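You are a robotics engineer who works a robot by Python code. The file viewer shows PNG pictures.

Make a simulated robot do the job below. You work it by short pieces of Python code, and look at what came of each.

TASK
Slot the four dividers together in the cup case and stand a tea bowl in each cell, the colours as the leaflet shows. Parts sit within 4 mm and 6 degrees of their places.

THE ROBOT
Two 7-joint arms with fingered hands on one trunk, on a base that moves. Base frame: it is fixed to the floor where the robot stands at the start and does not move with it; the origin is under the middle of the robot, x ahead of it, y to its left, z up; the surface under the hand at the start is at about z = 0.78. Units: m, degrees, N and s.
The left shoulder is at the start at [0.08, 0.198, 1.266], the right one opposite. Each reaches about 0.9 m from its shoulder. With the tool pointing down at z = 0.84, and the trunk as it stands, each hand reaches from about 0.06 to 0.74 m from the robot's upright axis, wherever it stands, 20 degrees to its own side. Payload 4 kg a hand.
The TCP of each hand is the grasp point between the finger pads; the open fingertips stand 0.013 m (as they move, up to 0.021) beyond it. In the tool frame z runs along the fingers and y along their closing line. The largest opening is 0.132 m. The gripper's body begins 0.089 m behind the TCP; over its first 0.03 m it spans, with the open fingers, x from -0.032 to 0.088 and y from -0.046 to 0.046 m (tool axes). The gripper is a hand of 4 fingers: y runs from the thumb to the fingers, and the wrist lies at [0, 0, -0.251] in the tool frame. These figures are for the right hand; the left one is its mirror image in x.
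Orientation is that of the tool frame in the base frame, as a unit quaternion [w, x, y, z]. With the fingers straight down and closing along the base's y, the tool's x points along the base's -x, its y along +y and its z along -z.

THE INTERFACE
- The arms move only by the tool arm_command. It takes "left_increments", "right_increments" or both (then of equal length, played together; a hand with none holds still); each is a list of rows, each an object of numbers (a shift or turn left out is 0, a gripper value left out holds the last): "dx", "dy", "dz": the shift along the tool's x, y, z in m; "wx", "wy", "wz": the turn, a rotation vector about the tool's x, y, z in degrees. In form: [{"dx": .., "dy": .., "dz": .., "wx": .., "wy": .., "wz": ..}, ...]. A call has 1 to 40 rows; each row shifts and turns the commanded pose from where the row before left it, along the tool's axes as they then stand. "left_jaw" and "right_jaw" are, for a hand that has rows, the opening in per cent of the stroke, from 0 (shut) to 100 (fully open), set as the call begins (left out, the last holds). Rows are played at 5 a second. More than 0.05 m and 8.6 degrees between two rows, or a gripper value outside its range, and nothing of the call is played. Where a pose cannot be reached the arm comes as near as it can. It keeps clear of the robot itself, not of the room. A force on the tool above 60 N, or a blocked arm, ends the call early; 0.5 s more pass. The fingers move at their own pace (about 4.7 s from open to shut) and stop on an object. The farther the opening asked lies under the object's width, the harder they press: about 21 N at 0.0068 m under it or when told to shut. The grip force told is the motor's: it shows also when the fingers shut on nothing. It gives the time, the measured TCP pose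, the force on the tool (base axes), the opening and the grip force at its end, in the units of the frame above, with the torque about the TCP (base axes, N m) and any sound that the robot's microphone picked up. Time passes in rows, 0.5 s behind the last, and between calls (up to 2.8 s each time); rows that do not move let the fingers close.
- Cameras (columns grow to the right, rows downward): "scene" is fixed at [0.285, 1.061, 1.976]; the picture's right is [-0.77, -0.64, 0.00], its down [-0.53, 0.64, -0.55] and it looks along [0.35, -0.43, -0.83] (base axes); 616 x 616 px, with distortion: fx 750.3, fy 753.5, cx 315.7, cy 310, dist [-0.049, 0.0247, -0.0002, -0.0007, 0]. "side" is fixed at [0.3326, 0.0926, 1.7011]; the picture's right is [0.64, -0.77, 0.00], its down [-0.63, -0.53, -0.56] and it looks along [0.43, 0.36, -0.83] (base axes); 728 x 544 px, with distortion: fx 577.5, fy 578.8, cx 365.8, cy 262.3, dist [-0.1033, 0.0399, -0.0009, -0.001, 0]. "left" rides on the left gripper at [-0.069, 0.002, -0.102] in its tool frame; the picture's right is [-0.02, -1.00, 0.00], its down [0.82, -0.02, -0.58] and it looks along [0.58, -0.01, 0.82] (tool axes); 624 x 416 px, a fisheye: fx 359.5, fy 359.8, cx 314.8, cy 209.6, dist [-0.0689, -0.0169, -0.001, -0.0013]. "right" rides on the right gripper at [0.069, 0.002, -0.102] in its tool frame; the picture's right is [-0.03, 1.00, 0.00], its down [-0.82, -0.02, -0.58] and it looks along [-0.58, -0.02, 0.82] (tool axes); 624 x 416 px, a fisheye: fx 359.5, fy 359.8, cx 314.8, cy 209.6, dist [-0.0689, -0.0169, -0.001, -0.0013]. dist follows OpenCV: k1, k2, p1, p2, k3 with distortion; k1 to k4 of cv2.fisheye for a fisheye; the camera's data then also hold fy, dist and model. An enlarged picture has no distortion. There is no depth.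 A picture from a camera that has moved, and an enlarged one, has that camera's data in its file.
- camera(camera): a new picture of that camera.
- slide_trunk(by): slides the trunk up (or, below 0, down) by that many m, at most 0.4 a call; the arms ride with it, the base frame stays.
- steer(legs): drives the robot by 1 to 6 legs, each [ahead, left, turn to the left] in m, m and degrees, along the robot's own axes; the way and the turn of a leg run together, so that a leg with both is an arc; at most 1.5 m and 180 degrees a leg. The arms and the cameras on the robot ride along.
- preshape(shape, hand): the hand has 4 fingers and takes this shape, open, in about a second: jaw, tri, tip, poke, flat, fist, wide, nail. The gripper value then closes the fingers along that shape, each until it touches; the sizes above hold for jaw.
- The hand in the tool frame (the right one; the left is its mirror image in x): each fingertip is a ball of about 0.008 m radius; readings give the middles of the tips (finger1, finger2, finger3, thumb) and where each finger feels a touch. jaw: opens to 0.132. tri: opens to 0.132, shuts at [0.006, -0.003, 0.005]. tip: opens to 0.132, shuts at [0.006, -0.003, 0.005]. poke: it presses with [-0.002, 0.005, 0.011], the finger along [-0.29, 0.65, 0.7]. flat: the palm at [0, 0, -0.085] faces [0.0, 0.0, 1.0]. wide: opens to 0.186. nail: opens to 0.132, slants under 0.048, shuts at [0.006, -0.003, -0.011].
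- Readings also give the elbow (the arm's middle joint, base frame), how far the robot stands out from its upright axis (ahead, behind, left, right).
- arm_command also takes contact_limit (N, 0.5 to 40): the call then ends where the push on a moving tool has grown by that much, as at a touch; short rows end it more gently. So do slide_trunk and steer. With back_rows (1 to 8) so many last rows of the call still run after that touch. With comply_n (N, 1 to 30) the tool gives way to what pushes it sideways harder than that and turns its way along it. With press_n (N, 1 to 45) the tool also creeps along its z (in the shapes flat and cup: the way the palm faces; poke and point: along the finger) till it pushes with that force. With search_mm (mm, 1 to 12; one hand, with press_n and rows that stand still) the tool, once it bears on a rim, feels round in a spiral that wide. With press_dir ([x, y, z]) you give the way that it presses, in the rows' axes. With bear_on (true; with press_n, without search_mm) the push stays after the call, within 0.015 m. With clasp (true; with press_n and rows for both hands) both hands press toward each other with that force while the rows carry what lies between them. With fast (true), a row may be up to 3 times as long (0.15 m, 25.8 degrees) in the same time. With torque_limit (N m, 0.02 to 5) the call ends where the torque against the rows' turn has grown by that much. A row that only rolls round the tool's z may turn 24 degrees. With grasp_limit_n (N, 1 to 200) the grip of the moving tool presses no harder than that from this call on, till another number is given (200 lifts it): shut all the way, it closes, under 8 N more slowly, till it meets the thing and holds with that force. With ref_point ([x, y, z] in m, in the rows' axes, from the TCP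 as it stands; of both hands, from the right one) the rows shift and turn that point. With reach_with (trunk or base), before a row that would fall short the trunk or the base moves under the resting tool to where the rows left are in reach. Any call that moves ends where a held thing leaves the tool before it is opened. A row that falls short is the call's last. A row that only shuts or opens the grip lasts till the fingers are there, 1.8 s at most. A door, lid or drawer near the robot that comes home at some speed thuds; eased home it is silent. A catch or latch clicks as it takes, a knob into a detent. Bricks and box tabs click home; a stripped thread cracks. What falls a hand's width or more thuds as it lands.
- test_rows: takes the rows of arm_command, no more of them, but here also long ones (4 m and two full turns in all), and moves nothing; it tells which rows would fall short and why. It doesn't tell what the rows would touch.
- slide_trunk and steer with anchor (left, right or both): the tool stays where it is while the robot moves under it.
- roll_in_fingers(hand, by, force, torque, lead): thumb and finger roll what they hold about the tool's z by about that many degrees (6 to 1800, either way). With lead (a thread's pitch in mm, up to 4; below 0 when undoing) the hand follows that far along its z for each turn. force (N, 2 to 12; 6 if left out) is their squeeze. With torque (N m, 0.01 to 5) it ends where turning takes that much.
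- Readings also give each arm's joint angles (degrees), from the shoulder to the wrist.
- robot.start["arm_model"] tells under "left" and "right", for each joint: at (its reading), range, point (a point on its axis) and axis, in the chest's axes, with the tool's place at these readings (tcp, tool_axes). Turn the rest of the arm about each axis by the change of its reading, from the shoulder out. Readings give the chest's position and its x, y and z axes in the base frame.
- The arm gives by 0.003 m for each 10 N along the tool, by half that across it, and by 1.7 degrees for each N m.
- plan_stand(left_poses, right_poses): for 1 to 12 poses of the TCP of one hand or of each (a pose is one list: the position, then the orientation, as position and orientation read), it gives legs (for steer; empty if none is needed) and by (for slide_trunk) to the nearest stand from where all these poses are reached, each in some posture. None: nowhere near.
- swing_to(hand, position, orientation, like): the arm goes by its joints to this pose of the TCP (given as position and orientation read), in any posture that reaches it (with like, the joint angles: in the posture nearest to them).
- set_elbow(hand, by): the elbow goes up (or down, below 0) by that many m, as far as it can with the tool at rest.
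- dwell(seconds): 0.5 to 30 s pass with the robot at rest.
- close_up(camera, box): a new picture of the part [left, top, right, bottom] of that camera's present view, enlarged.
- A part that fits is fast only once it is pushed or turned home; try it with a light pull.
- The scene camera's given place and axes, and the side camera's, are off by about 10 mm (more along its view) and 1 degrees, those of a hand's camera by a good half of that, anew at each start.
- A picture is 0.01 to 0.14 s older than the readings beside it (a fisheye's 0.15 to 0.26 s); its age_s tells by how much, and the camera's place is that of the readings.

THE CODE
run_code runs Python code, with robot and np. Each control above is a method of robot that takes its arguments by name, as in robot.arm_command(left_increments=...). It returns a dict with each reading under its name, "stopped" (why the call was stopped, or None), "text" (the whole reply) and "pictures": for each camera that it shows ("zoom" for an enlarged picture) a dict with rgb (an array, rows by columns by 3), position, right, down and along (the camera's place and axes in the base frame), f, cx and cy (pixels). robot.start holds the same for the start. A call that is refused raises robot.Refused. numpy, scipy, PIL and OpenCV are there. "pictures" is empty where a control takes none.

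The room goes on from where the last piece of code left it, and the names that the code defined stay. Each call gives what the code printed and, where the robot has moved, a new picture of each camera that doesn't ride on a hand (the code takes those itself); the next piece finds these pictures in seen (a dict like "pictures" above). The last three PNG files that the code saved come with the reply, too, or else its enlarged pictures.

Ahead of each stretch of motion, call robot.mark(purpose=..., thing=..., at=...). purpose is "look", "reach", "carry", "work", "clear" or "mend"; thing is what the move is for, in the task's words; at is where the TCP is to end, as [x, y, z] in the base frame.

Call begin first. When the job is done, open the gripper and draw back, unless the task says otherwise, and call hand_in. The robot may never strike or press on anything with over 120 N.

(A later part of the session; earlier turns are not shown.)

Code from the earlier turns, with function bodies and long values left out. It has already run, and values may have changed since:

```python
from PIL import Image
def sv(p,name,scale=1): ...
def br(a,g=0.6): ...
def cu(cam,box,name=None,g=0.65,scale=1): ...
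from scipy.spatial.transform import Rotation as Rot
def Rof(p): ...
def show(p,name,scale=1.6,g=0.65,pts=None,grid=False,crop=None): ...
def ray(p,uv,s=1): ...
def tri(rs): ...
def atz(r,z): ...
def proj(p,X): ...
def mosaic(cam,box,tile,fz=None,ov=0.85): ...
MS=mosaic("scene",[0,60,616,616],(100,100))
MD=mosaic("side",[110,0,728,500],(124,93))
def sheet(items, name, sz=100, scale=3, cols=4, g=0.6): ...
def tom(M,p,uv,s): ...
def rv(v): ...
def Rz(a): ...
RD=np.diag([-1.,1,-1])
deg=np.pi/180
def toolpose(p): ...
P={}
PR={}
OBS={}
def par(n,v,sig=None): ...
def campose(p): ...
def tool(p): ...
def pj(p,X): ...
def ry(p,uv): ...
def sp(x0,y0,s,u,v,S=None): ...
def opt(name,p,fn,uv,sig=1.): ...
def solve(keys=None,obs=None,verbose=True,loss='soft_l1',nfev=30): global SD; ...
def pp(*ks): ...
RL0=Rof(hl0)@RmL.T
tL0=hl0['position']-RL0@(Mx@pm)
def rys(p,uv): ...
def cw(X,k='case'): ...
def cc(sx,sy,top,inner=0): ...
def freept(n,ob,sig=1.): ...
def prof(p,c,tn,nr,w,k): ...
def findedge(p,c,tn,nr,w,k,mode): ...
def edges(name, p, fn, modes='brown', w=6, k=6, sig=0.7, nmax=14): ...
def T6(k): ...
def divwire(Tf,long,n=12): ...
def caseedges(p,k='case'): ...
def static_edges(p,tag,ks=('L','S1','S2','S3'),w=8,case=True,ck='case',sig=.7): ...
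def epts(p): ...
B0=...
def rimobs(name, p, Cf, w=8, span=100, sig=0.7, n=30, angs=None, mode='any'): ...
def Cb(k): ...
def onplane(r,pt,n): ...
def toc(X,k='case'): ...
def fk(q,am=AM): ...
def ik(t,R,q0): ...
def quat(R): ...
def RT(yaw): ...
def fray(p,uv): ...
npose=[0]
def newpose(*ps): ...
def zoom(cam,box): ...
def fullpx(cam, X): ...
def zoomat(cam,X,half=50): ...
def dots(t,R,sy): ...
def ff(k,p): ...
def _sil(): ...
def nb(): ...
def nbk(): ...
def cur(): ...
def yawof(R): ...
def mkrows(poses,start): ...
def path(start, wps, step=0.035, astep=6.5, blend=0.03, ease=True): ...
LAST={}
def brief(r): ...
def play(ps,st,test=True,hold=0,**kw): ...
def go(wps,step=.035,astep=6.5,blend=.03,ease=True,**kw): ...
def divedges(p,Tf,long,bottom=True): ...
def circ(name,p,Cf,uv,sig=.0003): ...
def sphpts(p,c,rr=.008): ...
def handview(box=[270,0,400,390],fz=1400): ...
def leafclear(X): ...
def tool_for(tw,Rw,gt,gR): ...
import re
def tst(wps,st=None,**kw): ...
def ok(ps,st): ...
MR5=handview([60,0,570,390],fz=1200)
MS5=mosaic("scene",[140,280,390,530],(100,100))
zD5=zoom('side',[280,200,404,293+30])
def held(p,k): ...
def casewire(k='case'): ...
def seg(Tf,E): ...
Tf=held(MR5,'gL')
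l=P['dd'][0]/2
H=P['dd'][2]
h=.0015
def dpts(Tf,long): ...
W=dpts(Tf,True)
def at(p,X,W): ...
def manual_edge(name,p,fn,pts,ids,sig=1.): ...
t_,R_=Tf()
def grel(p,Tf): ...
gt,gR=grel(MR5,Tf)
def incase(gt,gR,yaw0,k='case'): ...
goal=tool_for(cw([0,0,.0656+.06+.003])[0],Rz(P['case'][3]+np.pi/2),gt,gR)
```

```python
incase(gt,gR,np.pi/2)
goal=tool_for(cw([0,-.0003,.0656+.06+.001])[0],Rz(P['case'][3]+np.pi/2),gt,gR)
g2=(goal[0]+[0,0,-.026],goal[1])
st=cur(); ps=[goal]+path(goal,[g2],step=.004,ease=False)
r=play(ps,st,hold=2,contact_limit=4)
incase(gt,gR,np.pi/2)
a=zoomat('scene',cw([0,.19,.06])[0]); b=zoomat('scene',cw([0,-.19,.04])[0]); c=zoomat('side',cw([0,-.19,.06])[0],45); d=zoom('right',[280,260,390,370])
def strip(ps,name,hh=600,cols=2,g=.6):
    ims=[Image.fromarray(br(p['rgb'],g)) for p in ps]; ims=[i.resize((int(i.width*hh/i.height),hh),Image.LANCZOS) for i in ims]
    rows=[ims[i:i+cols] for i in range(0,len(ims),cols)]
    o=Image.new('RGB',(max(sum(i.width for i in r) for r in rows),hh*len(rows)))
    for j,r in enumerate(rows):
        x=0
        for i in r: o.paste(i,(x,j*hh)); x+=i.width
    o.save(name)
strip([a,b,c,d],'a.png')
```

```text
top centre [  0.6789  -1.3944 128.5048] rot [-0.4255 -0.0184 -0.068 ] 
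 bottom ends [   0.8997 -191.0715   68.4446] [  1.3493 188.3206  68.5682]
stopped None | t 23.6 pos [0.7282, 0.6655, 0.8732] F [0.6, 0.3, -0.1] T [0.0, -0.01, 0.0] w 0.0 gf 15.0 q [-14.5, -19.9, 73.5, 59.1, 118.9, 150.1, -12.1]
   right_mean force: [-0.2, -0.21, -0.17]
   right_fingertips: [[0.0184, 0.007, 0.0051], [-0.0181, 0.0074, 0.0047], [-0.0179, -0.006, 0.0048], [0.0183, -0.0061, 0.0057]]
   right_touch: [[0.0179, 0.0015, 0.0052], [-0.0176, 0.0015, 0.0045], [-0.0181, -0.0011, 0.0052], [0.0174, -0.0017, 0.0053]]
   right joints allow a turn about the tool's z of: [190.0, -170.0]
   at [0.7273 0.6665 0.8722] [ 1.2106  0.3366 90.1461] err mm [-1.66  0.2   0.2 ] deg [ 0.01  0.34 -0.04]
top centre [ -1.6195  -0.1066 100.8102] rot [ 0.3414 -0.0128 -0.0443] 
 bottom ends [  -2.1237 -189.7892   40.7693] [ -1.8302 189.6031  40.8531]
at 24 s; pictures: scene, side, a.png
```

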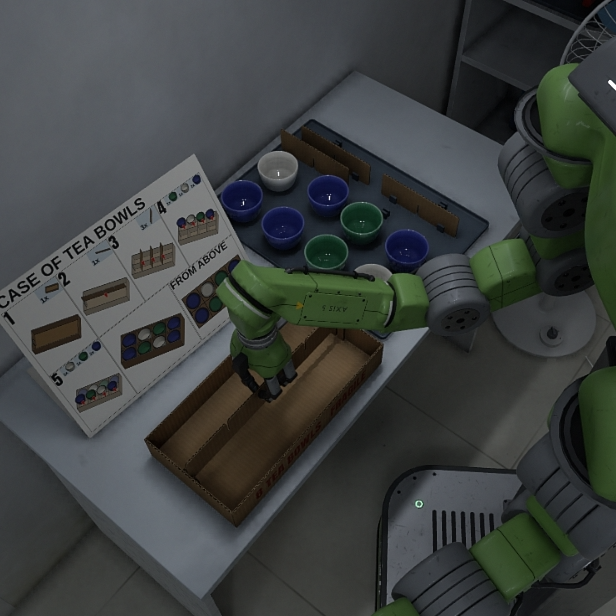

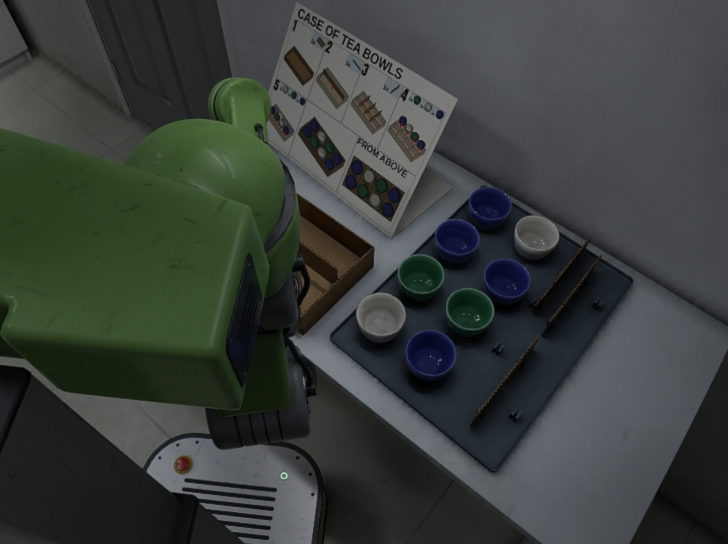

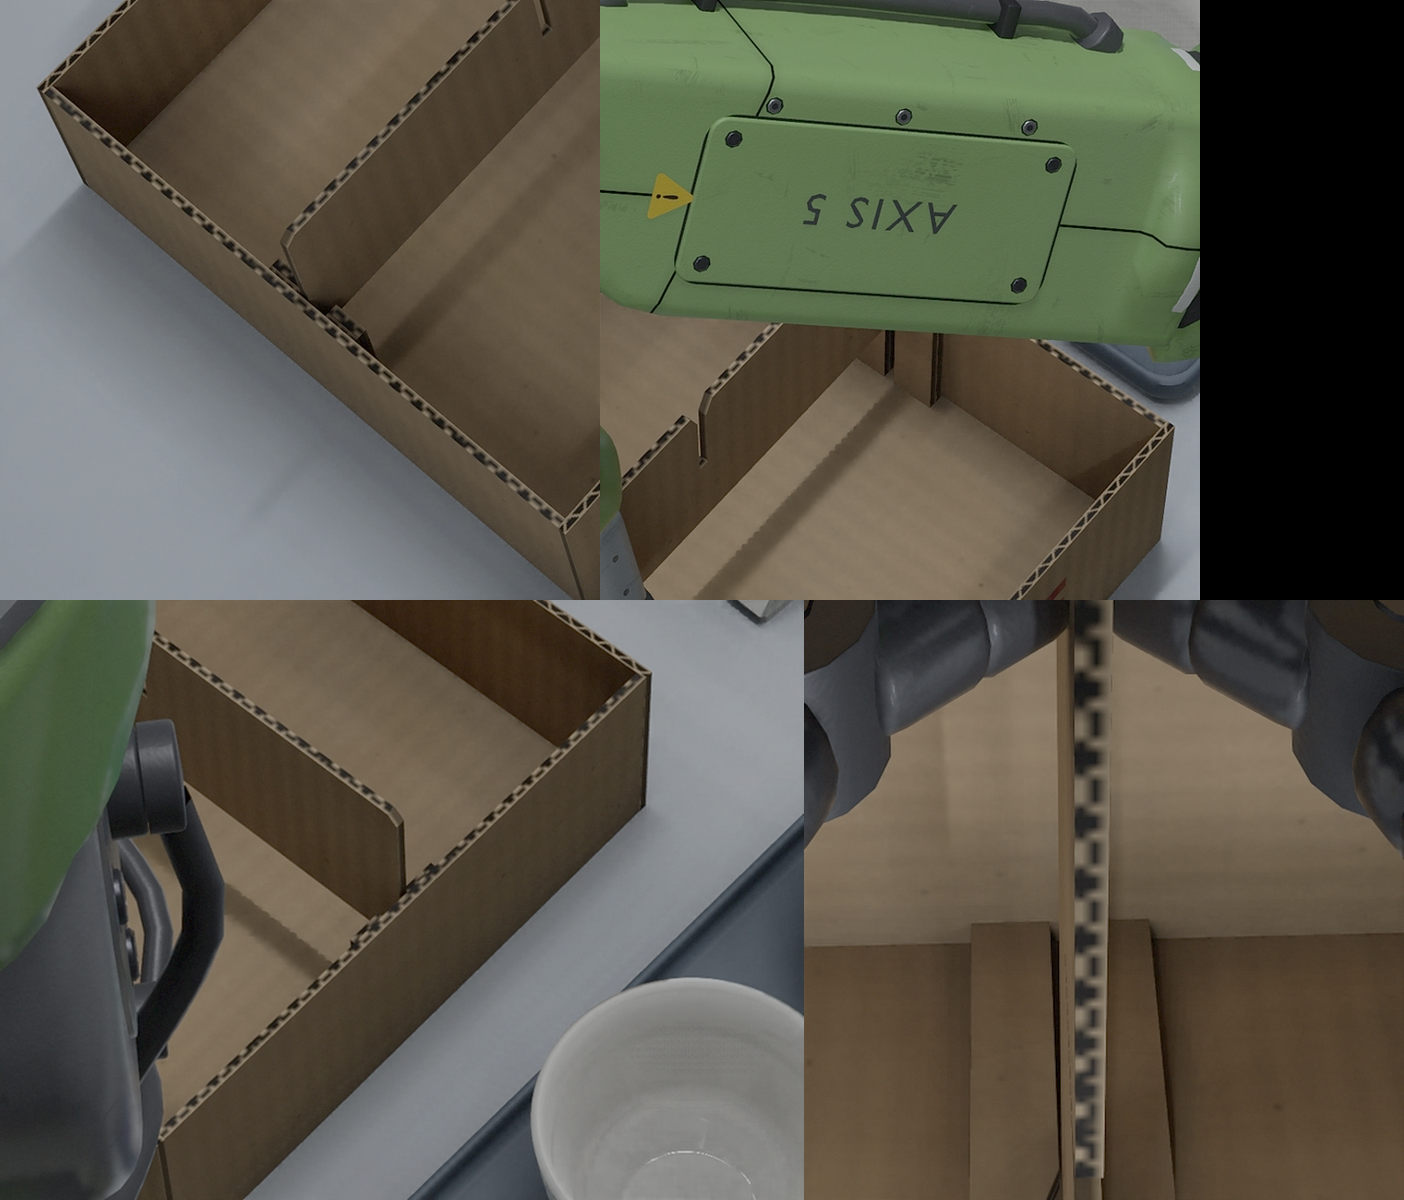

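```python
t,R=st=cur()
robot.mark(purpose="work",thing="long divider",at=[.728,.666,.834])
ps=path(st,[(t+[.001,0,-.034],R)],step=.0045,ease=False); ps+=path(ps[-1],[(t+[.001,0,-.040],R)],step=.0015,ease=False)
r=play(ps,st,hold=2,contact_limit=5)
incase(gt,gR,np.pi/2)
a=zoomat('scene',cw([0,.19,.06])[0]); c=zoomat('side',cw([0,-.19,.06])[0],45)
strip([a,c],'a.png')
```

```text
stopped None | t 26.6 pos [0.729, 0.6667, 0.834] F [1.1, 0.1, 4.1] T [-0.05, -0.01, 0.01] w 0.0 gf 15.3 q [-14.4, -17.5, 63.7, 63.1, 124.9, 142.6, -6.2]
   right_mean force: [-0.13, -0.09, 2.92]
   right_fingertips: [[0.0184, 0.007, 0.0051], [-0.0181, 0.0074, 0.0047], [-0.0185, -0.0063, 0.0046], [0.0183, -0.0061, 0.0057]]
   right_touch: [[0.018, 0.0019, 0.0037], [-0.0178, 0.0024, 0.0042], [-0.0183, -0.0009, 0.0044], [0.0185, -0.0012, 0.0047]]
   right joints allow a turn about the tool's z of: [190.0, -180.0]
   at [0.728  0.6663 0.8324] [ 1.152   0.2865 90.0815] err mm [-0.32 -0.21  0.26] deg [ 0.05 -0.06 -0.06]
top centre [-0.9462 -0.3202 61.0683] rot [ 0.2831 -0.0634 -0.1084] 
 bottom ends [  -1.6021 -189.9492    0.86  ] [ -0.883  189.4422   1.2782]
at 27 s; pictures: scene, side, a.png
```

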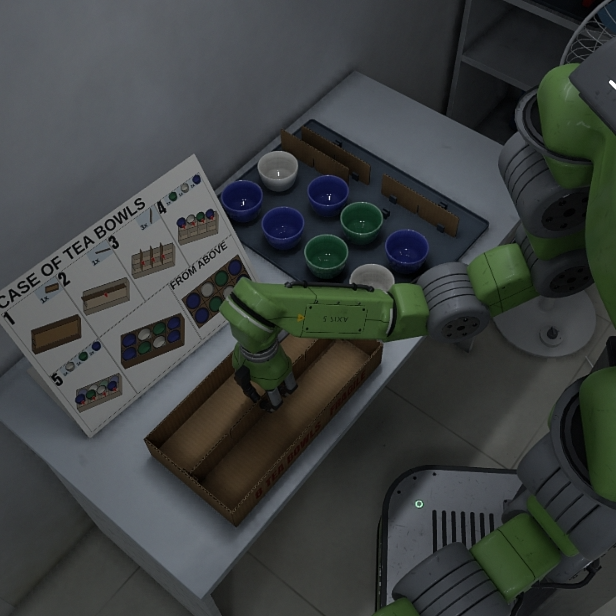

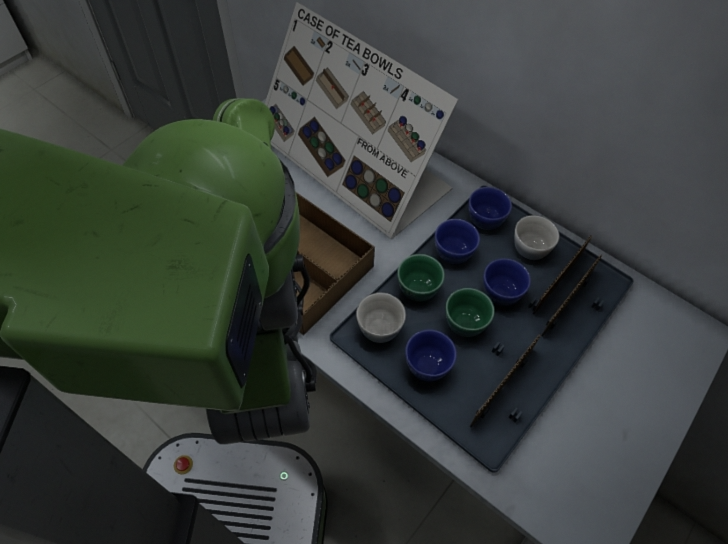

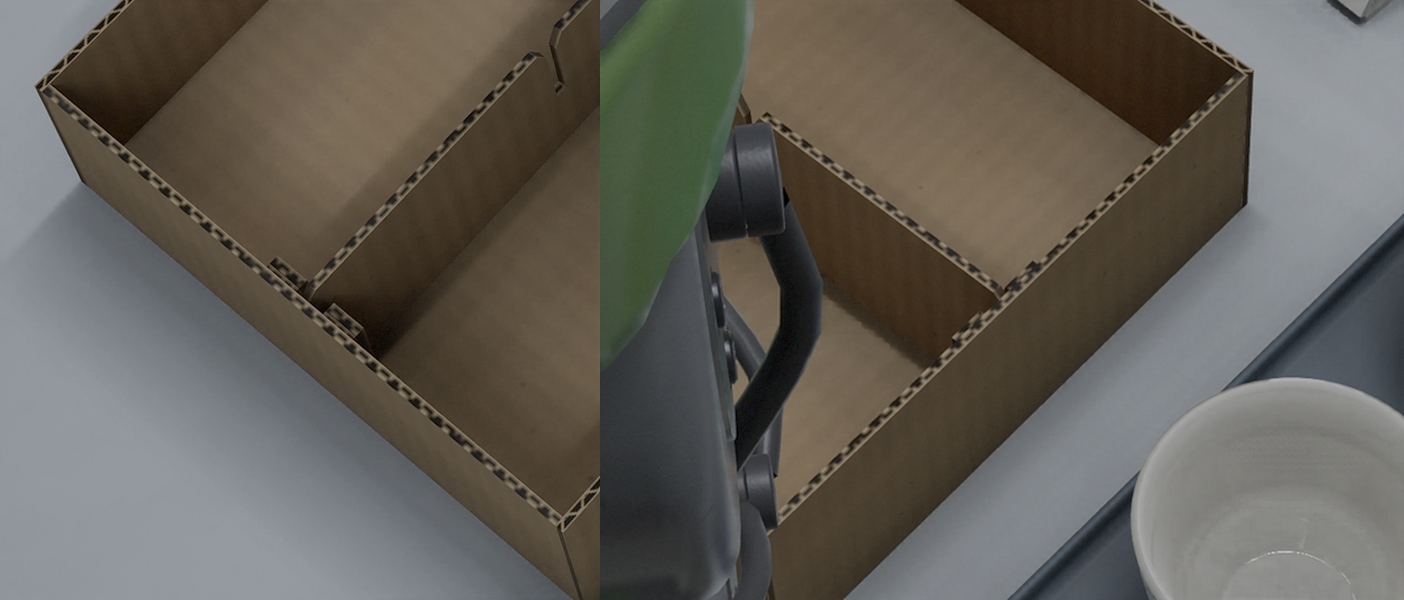

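```python
t,R=st=cur()
robot.mark(purpose="clear",thing="long divider",at=[float(t[0]),float(t[1]),.88])
r=play([st,st]+path(st,[(t+[0,0,.045],R)],step=.02,ease=False),st,right_jaw=12)
t3=P['S3'][:3].copy(); y3=P['S3'][5]/deg
robot.mark(purpose="reach",thing="short divider",at=[t3[0],t3[1],.842])
r=go([([.84,.48,.892],RT(55)),([t3[0]-.02,t3[1]+.03,.885],RT(3)),([t3[0],t3[1]+.002,.868],RT(y3))],step=.04,astep=7.5,blend=.02,right_jaw=9)
MR6=handview([200,0,480,390]); t,R=tool(MR6)
show(MR6,'a.png',.5,pts=np.concatenate([pj(MR6,divwire(lambda:T6(k),k=='L')) for k in('S2','S3')]))
```

```text
stopped None | t 28.9 pos [0.7274, 0.6663, 0.8779] F [0.4, 0.0, -0.6] T [0.0, -0.02, 0.0] w 0.0159 gf 0.0 q [-14.5, -19.8, 74.2, 58.9, 117.8, 151.4, -13.1]
   right_fingertips: [[0.017, 0.0158, 0.0053], [-0.0179, 0.0162, 0.0045], [-0.0179, -0.0158, 0.0052], [0.0193, -0.0147, 0.0046]]
   right joints allow a turn about the tool's z of: [190.0, -170.0]
   at [0.7265 0.6672 0.8767] [ 1.1677  0.3159 90.2054] err mm [-1.48  0.95 -0.74] deg [-0.03  0.02  0.12]
stopped None | t 33.3 pos [1.0276, 0.1815, 0.8697] F [0.0, -0.4, -0.5] T [0.01, -0.02, -0.01] w 0.0126 gf 0.1 q [53.7, 38.7, 25.3, 36.7, 136.0, 125.5, 28.5]
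   right_fingertips: [[0.0172, 0.0138, 0.005], [-0.0177, 0.0142, 0.0054], [-0.018, -0.0147, 0.0042], [0.0191, -0.014, 0.0053]]
   right joints allow a turn about the tool's z of: [150.0, -210.0]
   at [1.0273 0.1814 0.87  ] [-0.0052 -0.0152 -1.1054] err mm [1.26 0.11 2.02] deg [-0.01 -0.02  0.02]
at 33 s; pictures: scene, side, a.png
```

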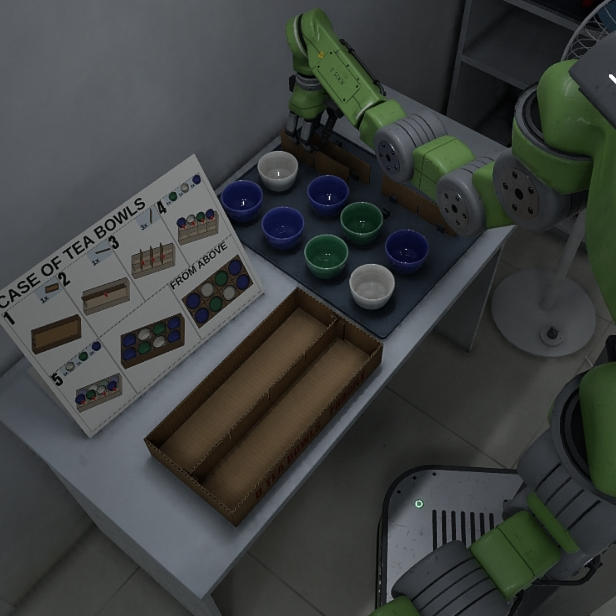

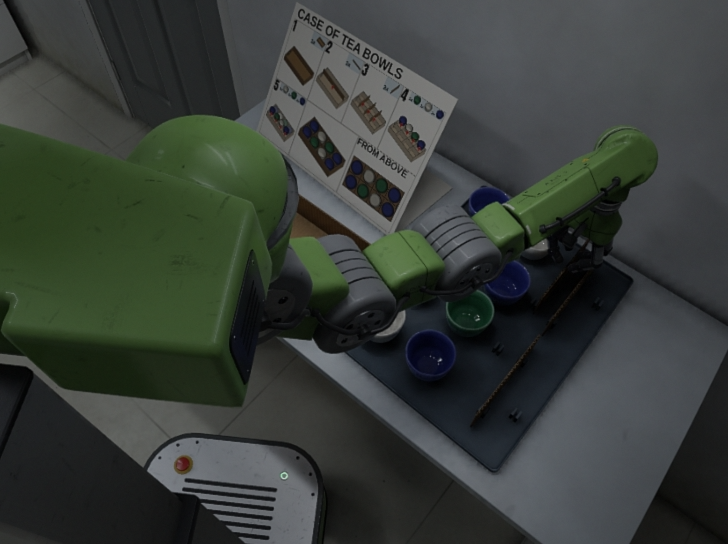

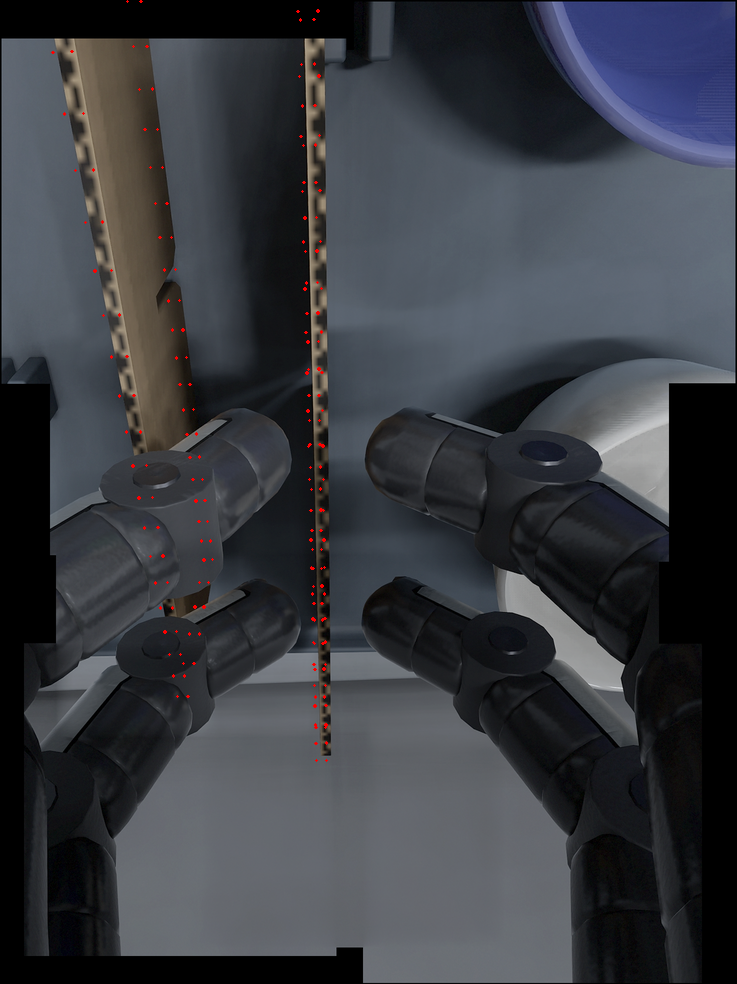

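```python
for k in P:
    if re.fullmatch(r'p\d+',k): PR[k]=(np.zeros(6),np.array([.0005]*3+[.12*deg]*3))
def newpose(*ps):
    npose[0]+=1; k=f'p{npose[0]}'; par(k,np.zeros(6),[.0005]*3+[.12*deg]*3)
    for p in ps: p['pose']=k
    return k
for w in(16,6):
    print(static_edges(MR6,'R6',ks=('S2','S3'),w=w,sig=1.5,case=False)); solve(keys=nbk(),obs=nb())
pp('he',*[k for k in P if re.fullmatch(r'p\d+',k)],'S3','S2','case')
print('S3 in tool',grel(MR6,lambda:T6('S3'))[0])
MS6=mosaic("scene",[140,280,390,530],(100,100))
def fitcase(M,k,prev):
    par(k,P[prev].copy(),[1,1,1e-5,1])
    for w in(10,4):
        edges('tmp',M,caseedges(M,k),w=w); solve(keys=[k],obs=['tmp'],verbose=False)
    print(k,P[k],'moved mm',(P[k]-P[prev])*1000,'rms',np.sqrt(np.mean(OBS['tmp']()**2)),len(OBS['tmp']())); del OBS['tmp']
fitcase(MS6,'case1','case')
TL=lambda:(cw([0,0,.063],'case1')[0],Rz(P['case1'][3]+np.pi/2))
W=dpts(TL,True); t_,R_=TL()
sheet([at(MS6,t_+R_@[u,0,-.025],W) for u in(.18,.096,0,-.096,-.18)],'a.png',sz=110,scale=4,cols=3)
z=zoomat('scene',t); tips=tool(MR6)[0]+np.array(r['right_fingertips'])@tool(MR6)[1].T; show(z,'b.png',1.6,pts=pj(z,np.r_[divwire(lambda:T6('S3'),False),tips]))
```

```text
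{'S2': 21, 'S3': 20}
cost 252.7 n 1168 {'e_S3_S': 1.7, 'e_L_R0': 2.1, 'e_S2_R0': 1.3}
{'S2': 20, 'S3': 21}
cost 246.0 n 1168 {'e_S3_S': 1.7, 'e_L_R0': 2.1, 'e_S2_R0': 1.3}
he [ 0.0073 -0.0044  0.0027 -0.0099 -0.0157 -0.0008] +- [0.0002 0.0002 0.0006 0.0013 0.0011 0.0006]
p0 [ 0.0004  0.0011  0.0001  0.0005  0.0009 -0.0004] +- [0.0003 0.0003 0.0003 0.001  0.0012 0.0008]
p1 [ 0.0006 -0.0001  0.0002 -0.0046  0.0006  0.0002] +- [0.0003 0.0003 0.0004 0.0011 0.0012 0.001 ]
p2 [ 0.0008 -0.0001  0.0007  0.0001 -0.0001  0.0002] +- [0.0003 0.0003 0.0003 0.0012 0.0014 0.0008]
p3 [ 0.0004  0.      0.0004  0.001   0.0013 -0.0014] +- [0.0003 0.0003 0.0003 0.0014 0.002  0.0009]
p4 [-0.  0. -0.  0. -0. -0.] +- [0.0005 0.0005 0.0005 0.0021 0.0021 0.0021]
p5 [-0.0005 -0.     -0.0007  0.002   0.001  -0.0001] +- [0.0003 0.0004 0.0004 0.0015 0.0014 0.0011]
p6 [ 0.0004 -0.0008 -0.0004  0.0007 -0.0005 -0.0016] +- [0.0005 0.0003 0.0004 0.0014 0.002  0.001 ]
S3 [ 1.0259  0.1794  0.8433 -0.0024 -0.0002 -0.0192] +- [0.0004 0.0003 0.0007 0.0013 0.0019 0.0007]
S2 [ 0.9976  0.1435  0.8435 -0.0003  0.0022 -0.0201] +- [0.0004 0.0003 0.0007 0.0012 0.0023 0.0007]
case [ 0.7278  0.6659  0.7794 -0.0028] +- [0.0003 0.0002 0.0007 0.0006]
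S3 in tool [ 0.0013 -0.002   0.0268]
case1 [ 0.7285  0.6661  0.7794 -0.0027] moved mm [ 0.7355  0.1546 -0.0007  0.0822] rms 0.6236039146466614 71
at 33 s; pictures: a.png, b.png
```

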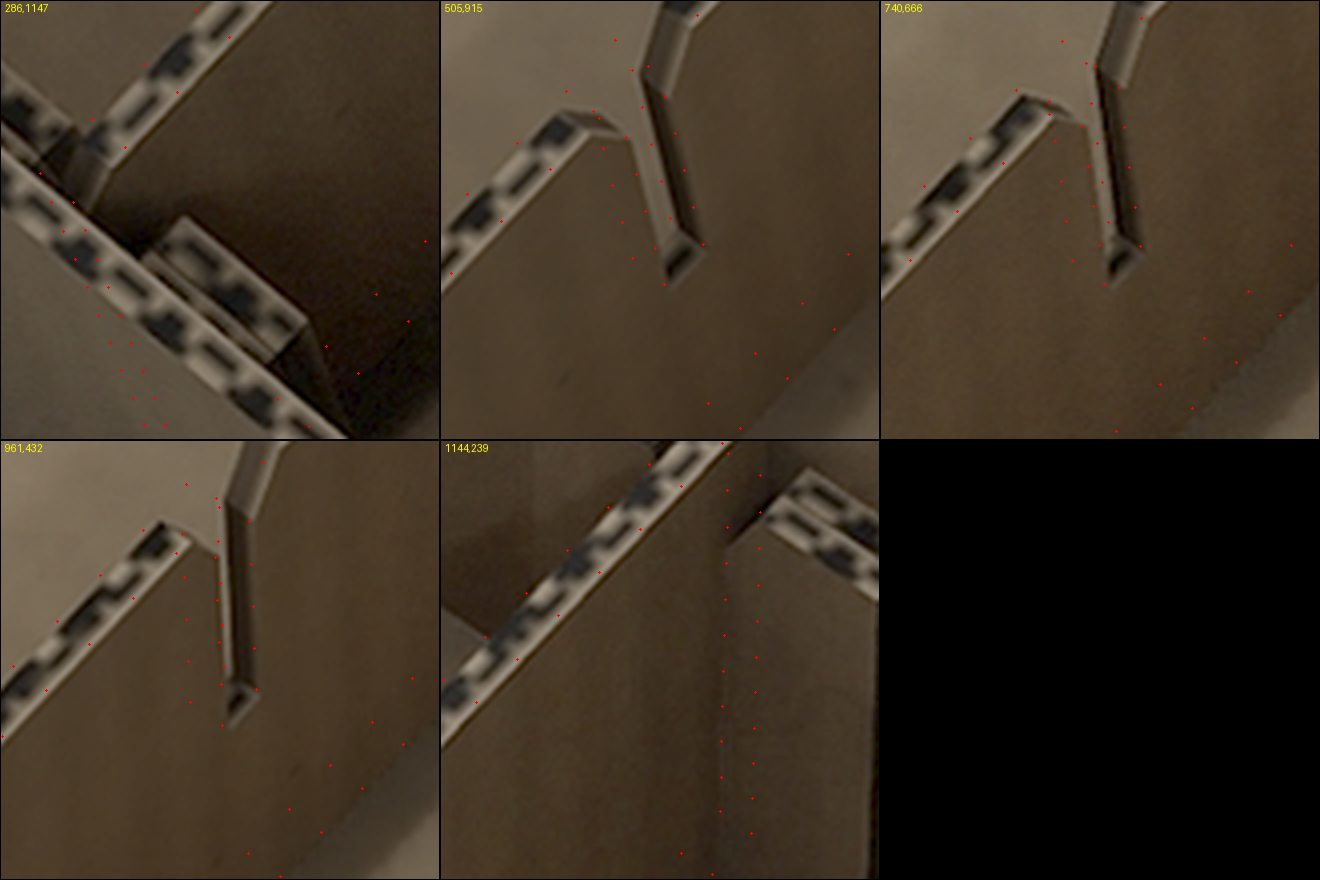

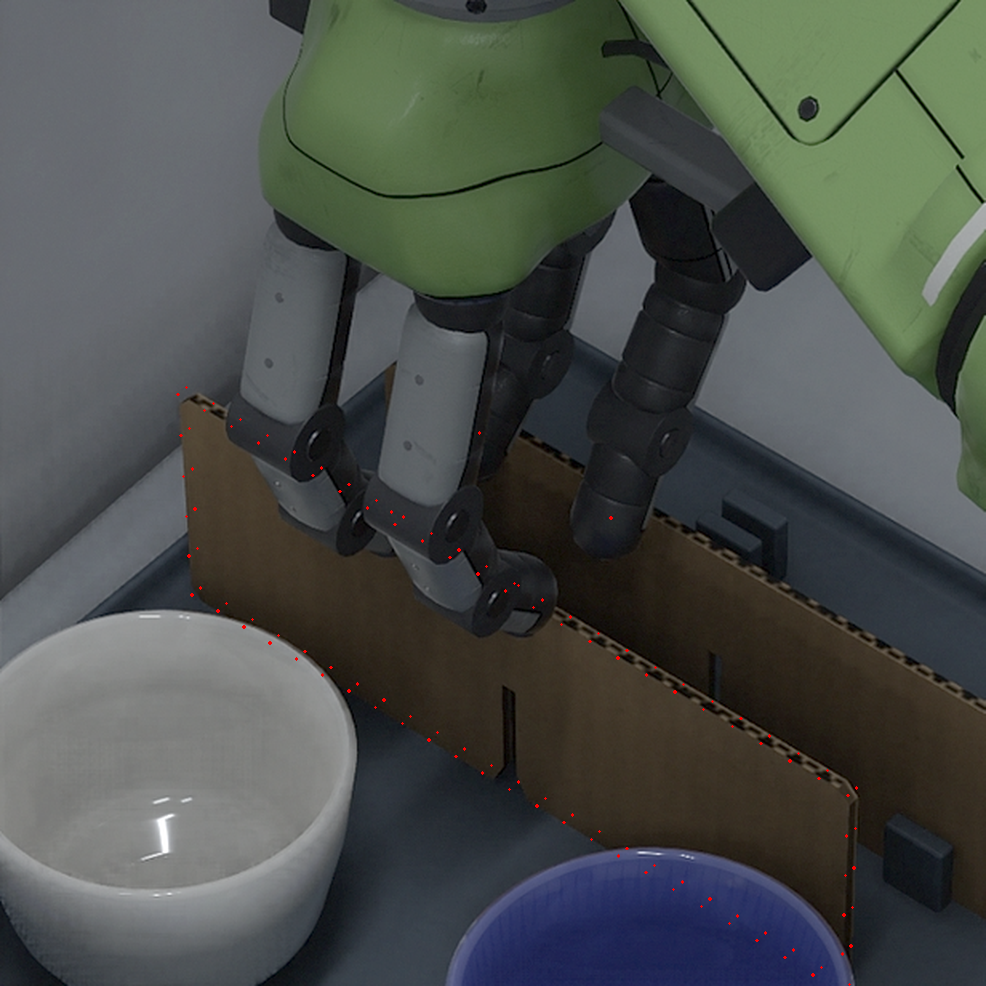

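```python
t,R=st=cur()
r=go([(t+[-.0014,-.0008,-.0283],R)],step=.008,hold=1)
MR7=handview([200,0,480,390]); t,R=tool(MR7)
for w in(16,6):
    static_edges(MR7,'R7',ks=('S2','S3'),w=w,sig=1.5,case=False); solve(keys=[MR7['pose']],obs=['e_S2_R7','e_S3_R7'])
pp(MR7['pose']); t,R=tool(MR7); print('S3 in tool',R.T@(P['S3'][:3]-t))
show(MR7,'a.png',.5,pts=np.concatenate([pj(MR7,divwire(lambda:T6(k),k=='L')) for k in('S2','S3')]))
```

```text
stopped None | t 35.4 pos [1.028, 0.178, 0.8414] F [-0.6, -1.0, 0.0] T [0.01, 0.02, 0.0] w 0.0126 gf 0.1 q [53.9, 40.3, 20.3, 36.3, 139.7, 119.3, 32.0]
   right_fingertips: [[0.0172, 0.0138, 0.005], [-0.0177, 0.0142, 0.0054], [-0.018, -0.0147, 0.0042], [0.0191, -0.014, 0.0053]]
   right joints allow a turn about the tool's z of: [140.0, -210.0]
   at [1.0272 0.1781 0.8399] [ 0.1424 -0.0251 -1.2585] err mm [ 1.31 -2.42 -1.79] deg [ 0.15 -0.01 -0.15]
cost 7.7 n 20 {}
cost 6.2 n 31 {}
p7 [ 0.      0.0018  0.0006 -0.001   0.0009  0.0005] +- [0.0005 0.     0.0003 0.0011 0.0021 0.0008]
S3 in tool [ 0.0013 -0.0006 -0.0028]
at 35 s; pictures: scene, side, a.png
```

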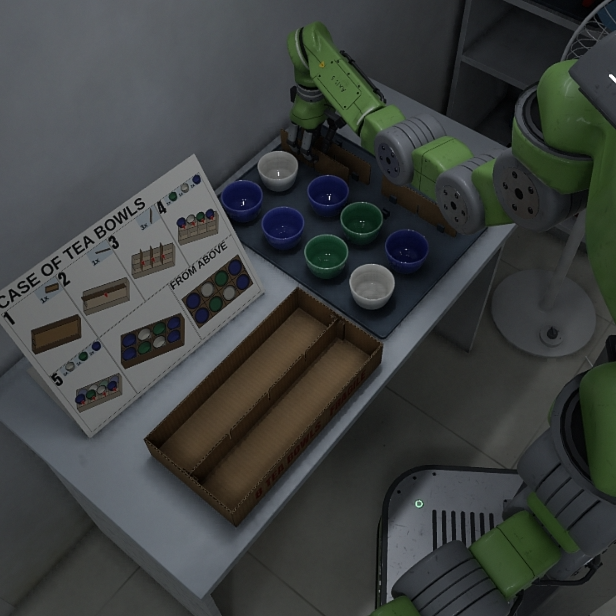

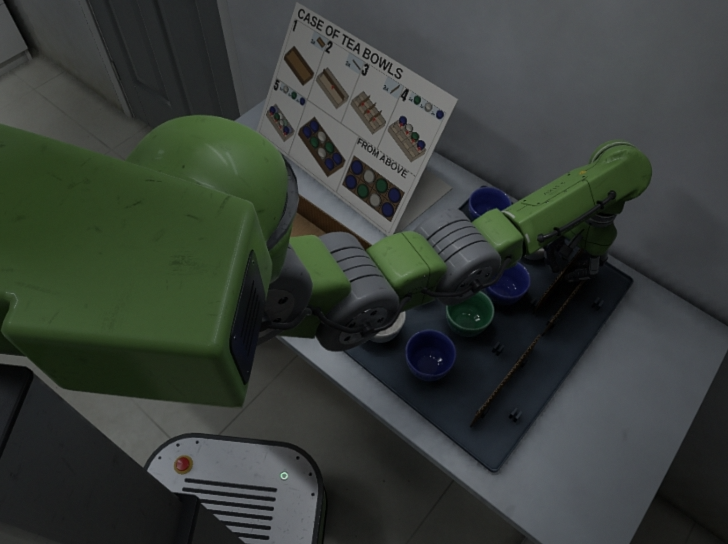

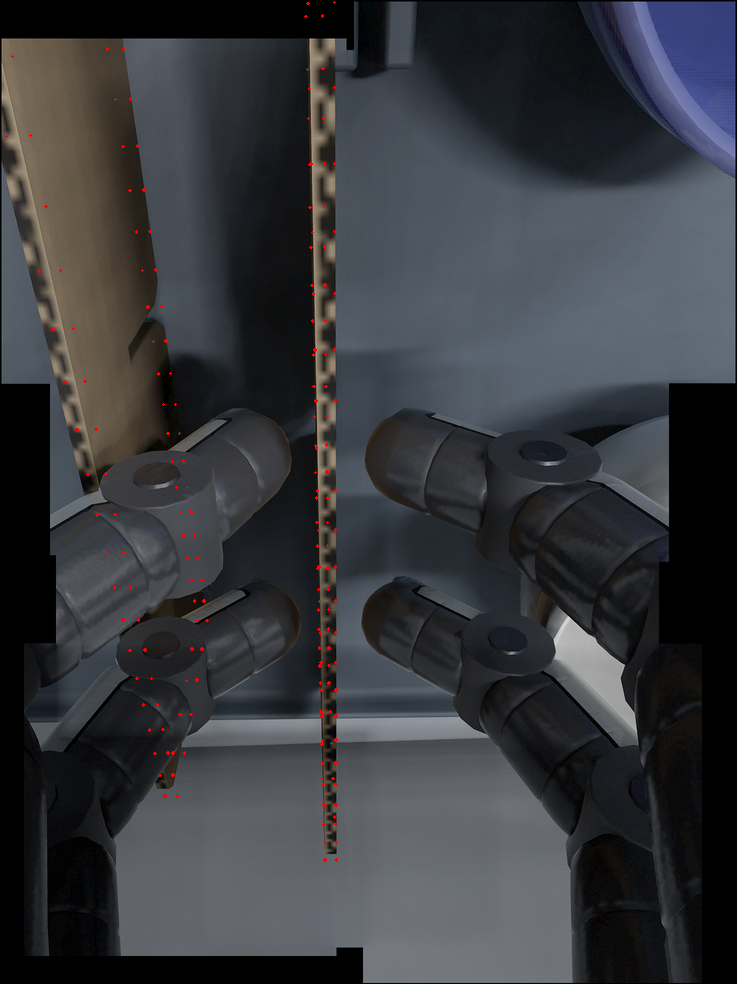

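```python
PSIG=[.001]*3+[.17*deg]*3
for k in P:
    if re.fullmatch(r'p\d+',k): PR[k]=(np.zeros(6),np.array(PSIG))
def newpose(*ps):
    npose[0]+=1; k=f'p{npose[0]}'; par(k,np.zeros(6),PSIG)
    for p in ps: p['pose']=k
    return k
par('pL',np.zeros(3),.001)
opt('dSL',MS,lambda:dots(tL0+P['pL'],RL0,1),[sp(2750,1850,2,*q) for q in[(239,111.5),(210,172.5),(513,289.5),(482,350.5)]],1.2)
opt('dDL',MD,lambda:dots(tL0+P['pL'],RL0,-1),[sp(590,2150,2,*q) for q in[(348,69.5),(386.5,124.5),(93.5,317),(133,370)]],1.2)
def nbk(): return [k for k in P if k not in B0 and k!='bd' and not re.fullmatch(r'case\d+',k)]
solve(keys=nbk(),obs=nb()); pp('scene','side','he','case','S1','S2','S3','dd','cd',*[k for k in P if re.fullmatch(r'p\d+',k)])
fitcase(MS6,'case1','case')
EST=[tool(MR7)]
def run(ps,hold=0,**kw):
    r=play(ps,EST[0],hold=hold,**kw)
    if r['stopped']: EST[0]=LAST['pose']
    elif ps: EST[0]=ps[-1]
    return r
t,R=st=EST[0]; a,b=T6('S3'); gt,gR=R.T@(a-t),R.T@b; print(gt,Rot.from_matrix(RD@gR).as_rotvec()/deg)
gt[1]=.0005; gR=RD@rv([0,Rot.from_matrix(RD@gR).as_rotvec()[1],0])
r=run([],hold=3,right_jaw=0,grasp_limit_n=15,test=False)
assert len(r.get('right_touch',[]))==4
ps=path(st,[(t+[0,0,.02],R)],step=.007,ease=False)
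goal=tool_for(cw([0,.096,.0656+.06+.008],'case1')[0],Rz(P['case1'][3]),gt,gR)
ps+=path(ps[-1],[(t+[0,0,.078],R),([.825,.37,.916],R),([.79,.49,.914],R),goal],step=.035,blend=.015)
cl=min(leafclear(divwire(lambda:(a+b@gt,b@gR),False)) for a,b in ps); print(len(ps),cl,ok(ps,st))
```

```text
cost 238.7 n 1202 {'e_S3_S': 1.7, 'e_L_R0': 2.1, 'e_S2_R0': 1.4}
scene [ 0.0024 -0.0017 -0.0111 -0.0025 -0.0045  0.0138] +- [0.0012 0.001  0.0012 0.0008 0.0009 0.0008]
side [ 0.0023  0.0056  0.002   0.0012  0.0127 -0.0111] +- [0.0009 0.0007 0.001  0.0007 0.0008 0.0008]
he [ 0.0074 -0.0043  0.0025 -0.0099 -0.0165 -0.0009] +- [0.0003 0.0002 0.0006 0.0015 0.0013 0.0006]
case [ 0.7274  0.666   0.7792 -0.0028] +- [0.0005 0.0005 0.0007 0.0009]
S1 [ 0.7771  0.1476  0.843  -0.0021  0.0008 -0.0205] +- [0.0005 0.0004 0.0008 0.0012 0.0017 0.0009]
S2 [ 0.9975  0.143   0.8434 -0.001   0.0013 -0.0205] +- [0.0006 0.0005 0.0008 0.0012 0.0022 0.0009]
S3 [ 1.0259  0.179   0.8432 -0.0027 -0.0003 -0.0195] +- [0.0006 0.0005 0.0008 0.0013 0.002  0.0009]
dd [0.3797 0.1873 0.0599 0.0029] +- [0.0003 0.0002 0.0002 0.    ]
cd [0.1951 0.3874 0.0657 0.003 ] +- [0.0001 0.0002 0.0002 0.0005]
p0 [-0.0003  0.0009  0.0001  0.0003  0.0004 -0.0004] +- [0.0005 0.0005 0.0006 0.0013 0.0014 0.001 ]
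p1 [ 0.0001  0.0001  0.0001 -0.004   0.0002  0.0005] +- [0.0006 0.0005 0.0005 0.0014 0.0015 0.0011]
p2 [ 0.0007 -0.0006  0.0007  0.0001 -0.      0.0003] +- [0.0005 0.0005 0.0005 0.0014 0.0017 0.001 ]
p3 [ 0.0003 -0.0005  0.0002  0.001   0.0015 -0.0014] +- [0.0005 0.0005 0.0005 0.0016 0.0025 0.0011]
p4 [-0.  0. -0.  0.  0.  0.] +- [0.001 0.001 0.001 0.003 0.003 0.003]
p5 [-0.0008 -0.0001 -0.001   0.0022  0.0013 -0.0001] +- [0.0005 0.0007 0.0005 0.0018 0.0016 0.0013]
p6 [ 0.0008 -0.0013 -0.0007  0.0011 -0.0003 -0.0018] +- [0.0007 0.0005 0.0005 0.0015 0.0028 0.0012]
p7 [ 0.      0.0014  0.0004 -0.0006  0.001   0.0005] +- [0.001  0.0005 0.0006 0.0017 0.0029 0.0012]
case1 [ 0.7282  0.6661  0.7792 -0.0027] moved mm [ 0.7406  0.1507 -0.0007  0.1371] rms 0.5886857498608861 71
[ 0.0013 -0.0006 -0.0029] [-0.2621 -0.0502  0.1115]
stopped None | t 36.5 pos [1.0282, 0.1781, 0.8412] F [0.2, -0.1, -1.6] T [-0.02, 0.0, 0.0] w 0.0002 gf 14.6 q [53.9, 40.3, 20.2, 36.2, 139.7, 119.3, 32.0]
   right_mean force: [0.09, -0.05, 0.53]
   right_fingertips: [[0.0179, 0.0069, 0.0047], [-0.0178, 0.0071, 0.0053], [-0.0178, -0.0072, 0.0048], [0.0187, -0.0061, 0.0054]]
   right_touch: [[0.0179, 0.0018, 0.0054], [-0.0176, 0.0023, 0.0045], [-0.0178, -0.0014, 0.0039], [0.0189, -0.0004, 0.0048]]
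   right joints allow a turn about the tool's z of: [140.0, -210.0]
26 0.03984954934215379 True
at 37 s; pictures: scene, side
```

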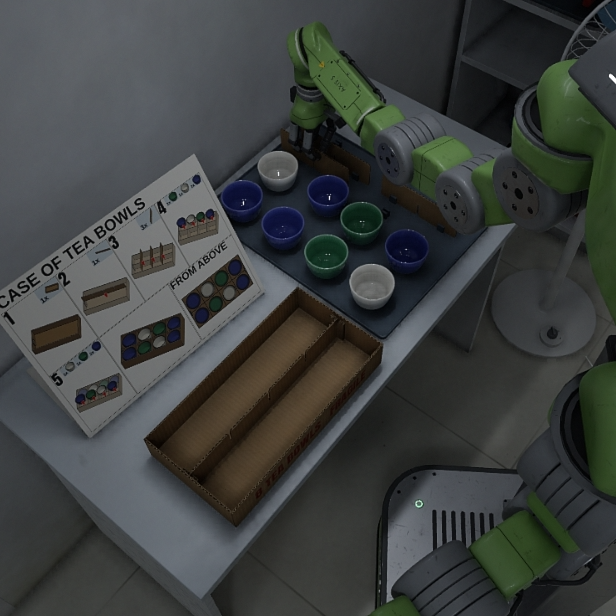

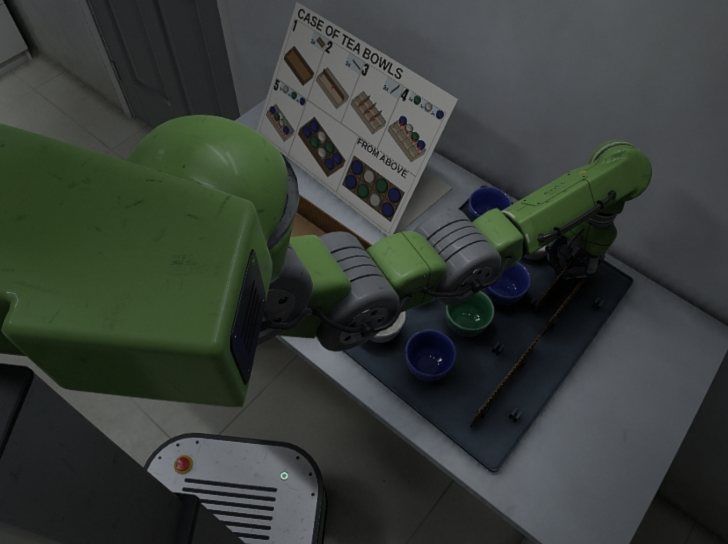

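```python
robot.mark(purpose="carry",thing="short divider",at=[float(goal[0][0]),float(goal[0][1]),.84])
r=run(ps,hold=1)
CK='case1'
def hoverlook(tag,gt,gR):
    M=handview([150,0,520,400],fz=1200); t,R=tool(M)
    u,v=fullpx('scene',t+[0,0,-.04])[0]
    S=mosaic('scene',[int(u-75),int(v-75),int(u+75),int(v+75)],(100,100))
    par('g'+tag,np.r_[gt,Rot.from_matrix(RD@gR).as_rotvec()],[.001,.001,.001,2*deg,1*deg,1*deg])
    return M,S
MR8,MS8=hoverlook('3',gt,gR); Tf=held(MR8,'g3'); W=divwire(Tf,False)
show(MS8,'a.png',1.2,pts=pj(MS8,W)); show(MR8,'b.png',.5,pts=pj(MR8,np.r_[W,casewire(CK),divwire(TL,True)]))
```

```text
stopped None | t 42.8 pos [0.7281, 0.7613, 0.9112] F [-0.3, 0.2, -0.3] T [0.0, -0.01, -0.03] w 0.0002 gf 14.6 q [-22.3, 5.8, 55.5, 56.8, 106.6, 163.2, 74.2]
   right_fingertips: [[0.0179, 0.0069, 0.0047], [-0.0178, 0.0071, 0.0053], [-0.0178, -0.0072, 0.0048], [0.0187, -0.0061, 0.0054]]
   right_touch: [[0.0183, 0.0017, 0.0054], [-0.0185, 0.0018, 0.0042], [-0.0183, -0.0012, 0.005], [0.0194, -0.0008, 0.0055]]
   right joints allow a turn about the tool's z of: [90.0, -270.0]
   at [0.7286 0.7609 0.9106] [ 0.0048  0.0543 -0.2919] err mm [-1.15 -0.75  0.69] deg [ 0.    0.   -0.14]
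at 43 s; pictures: scene, side, a.png, b.png
```

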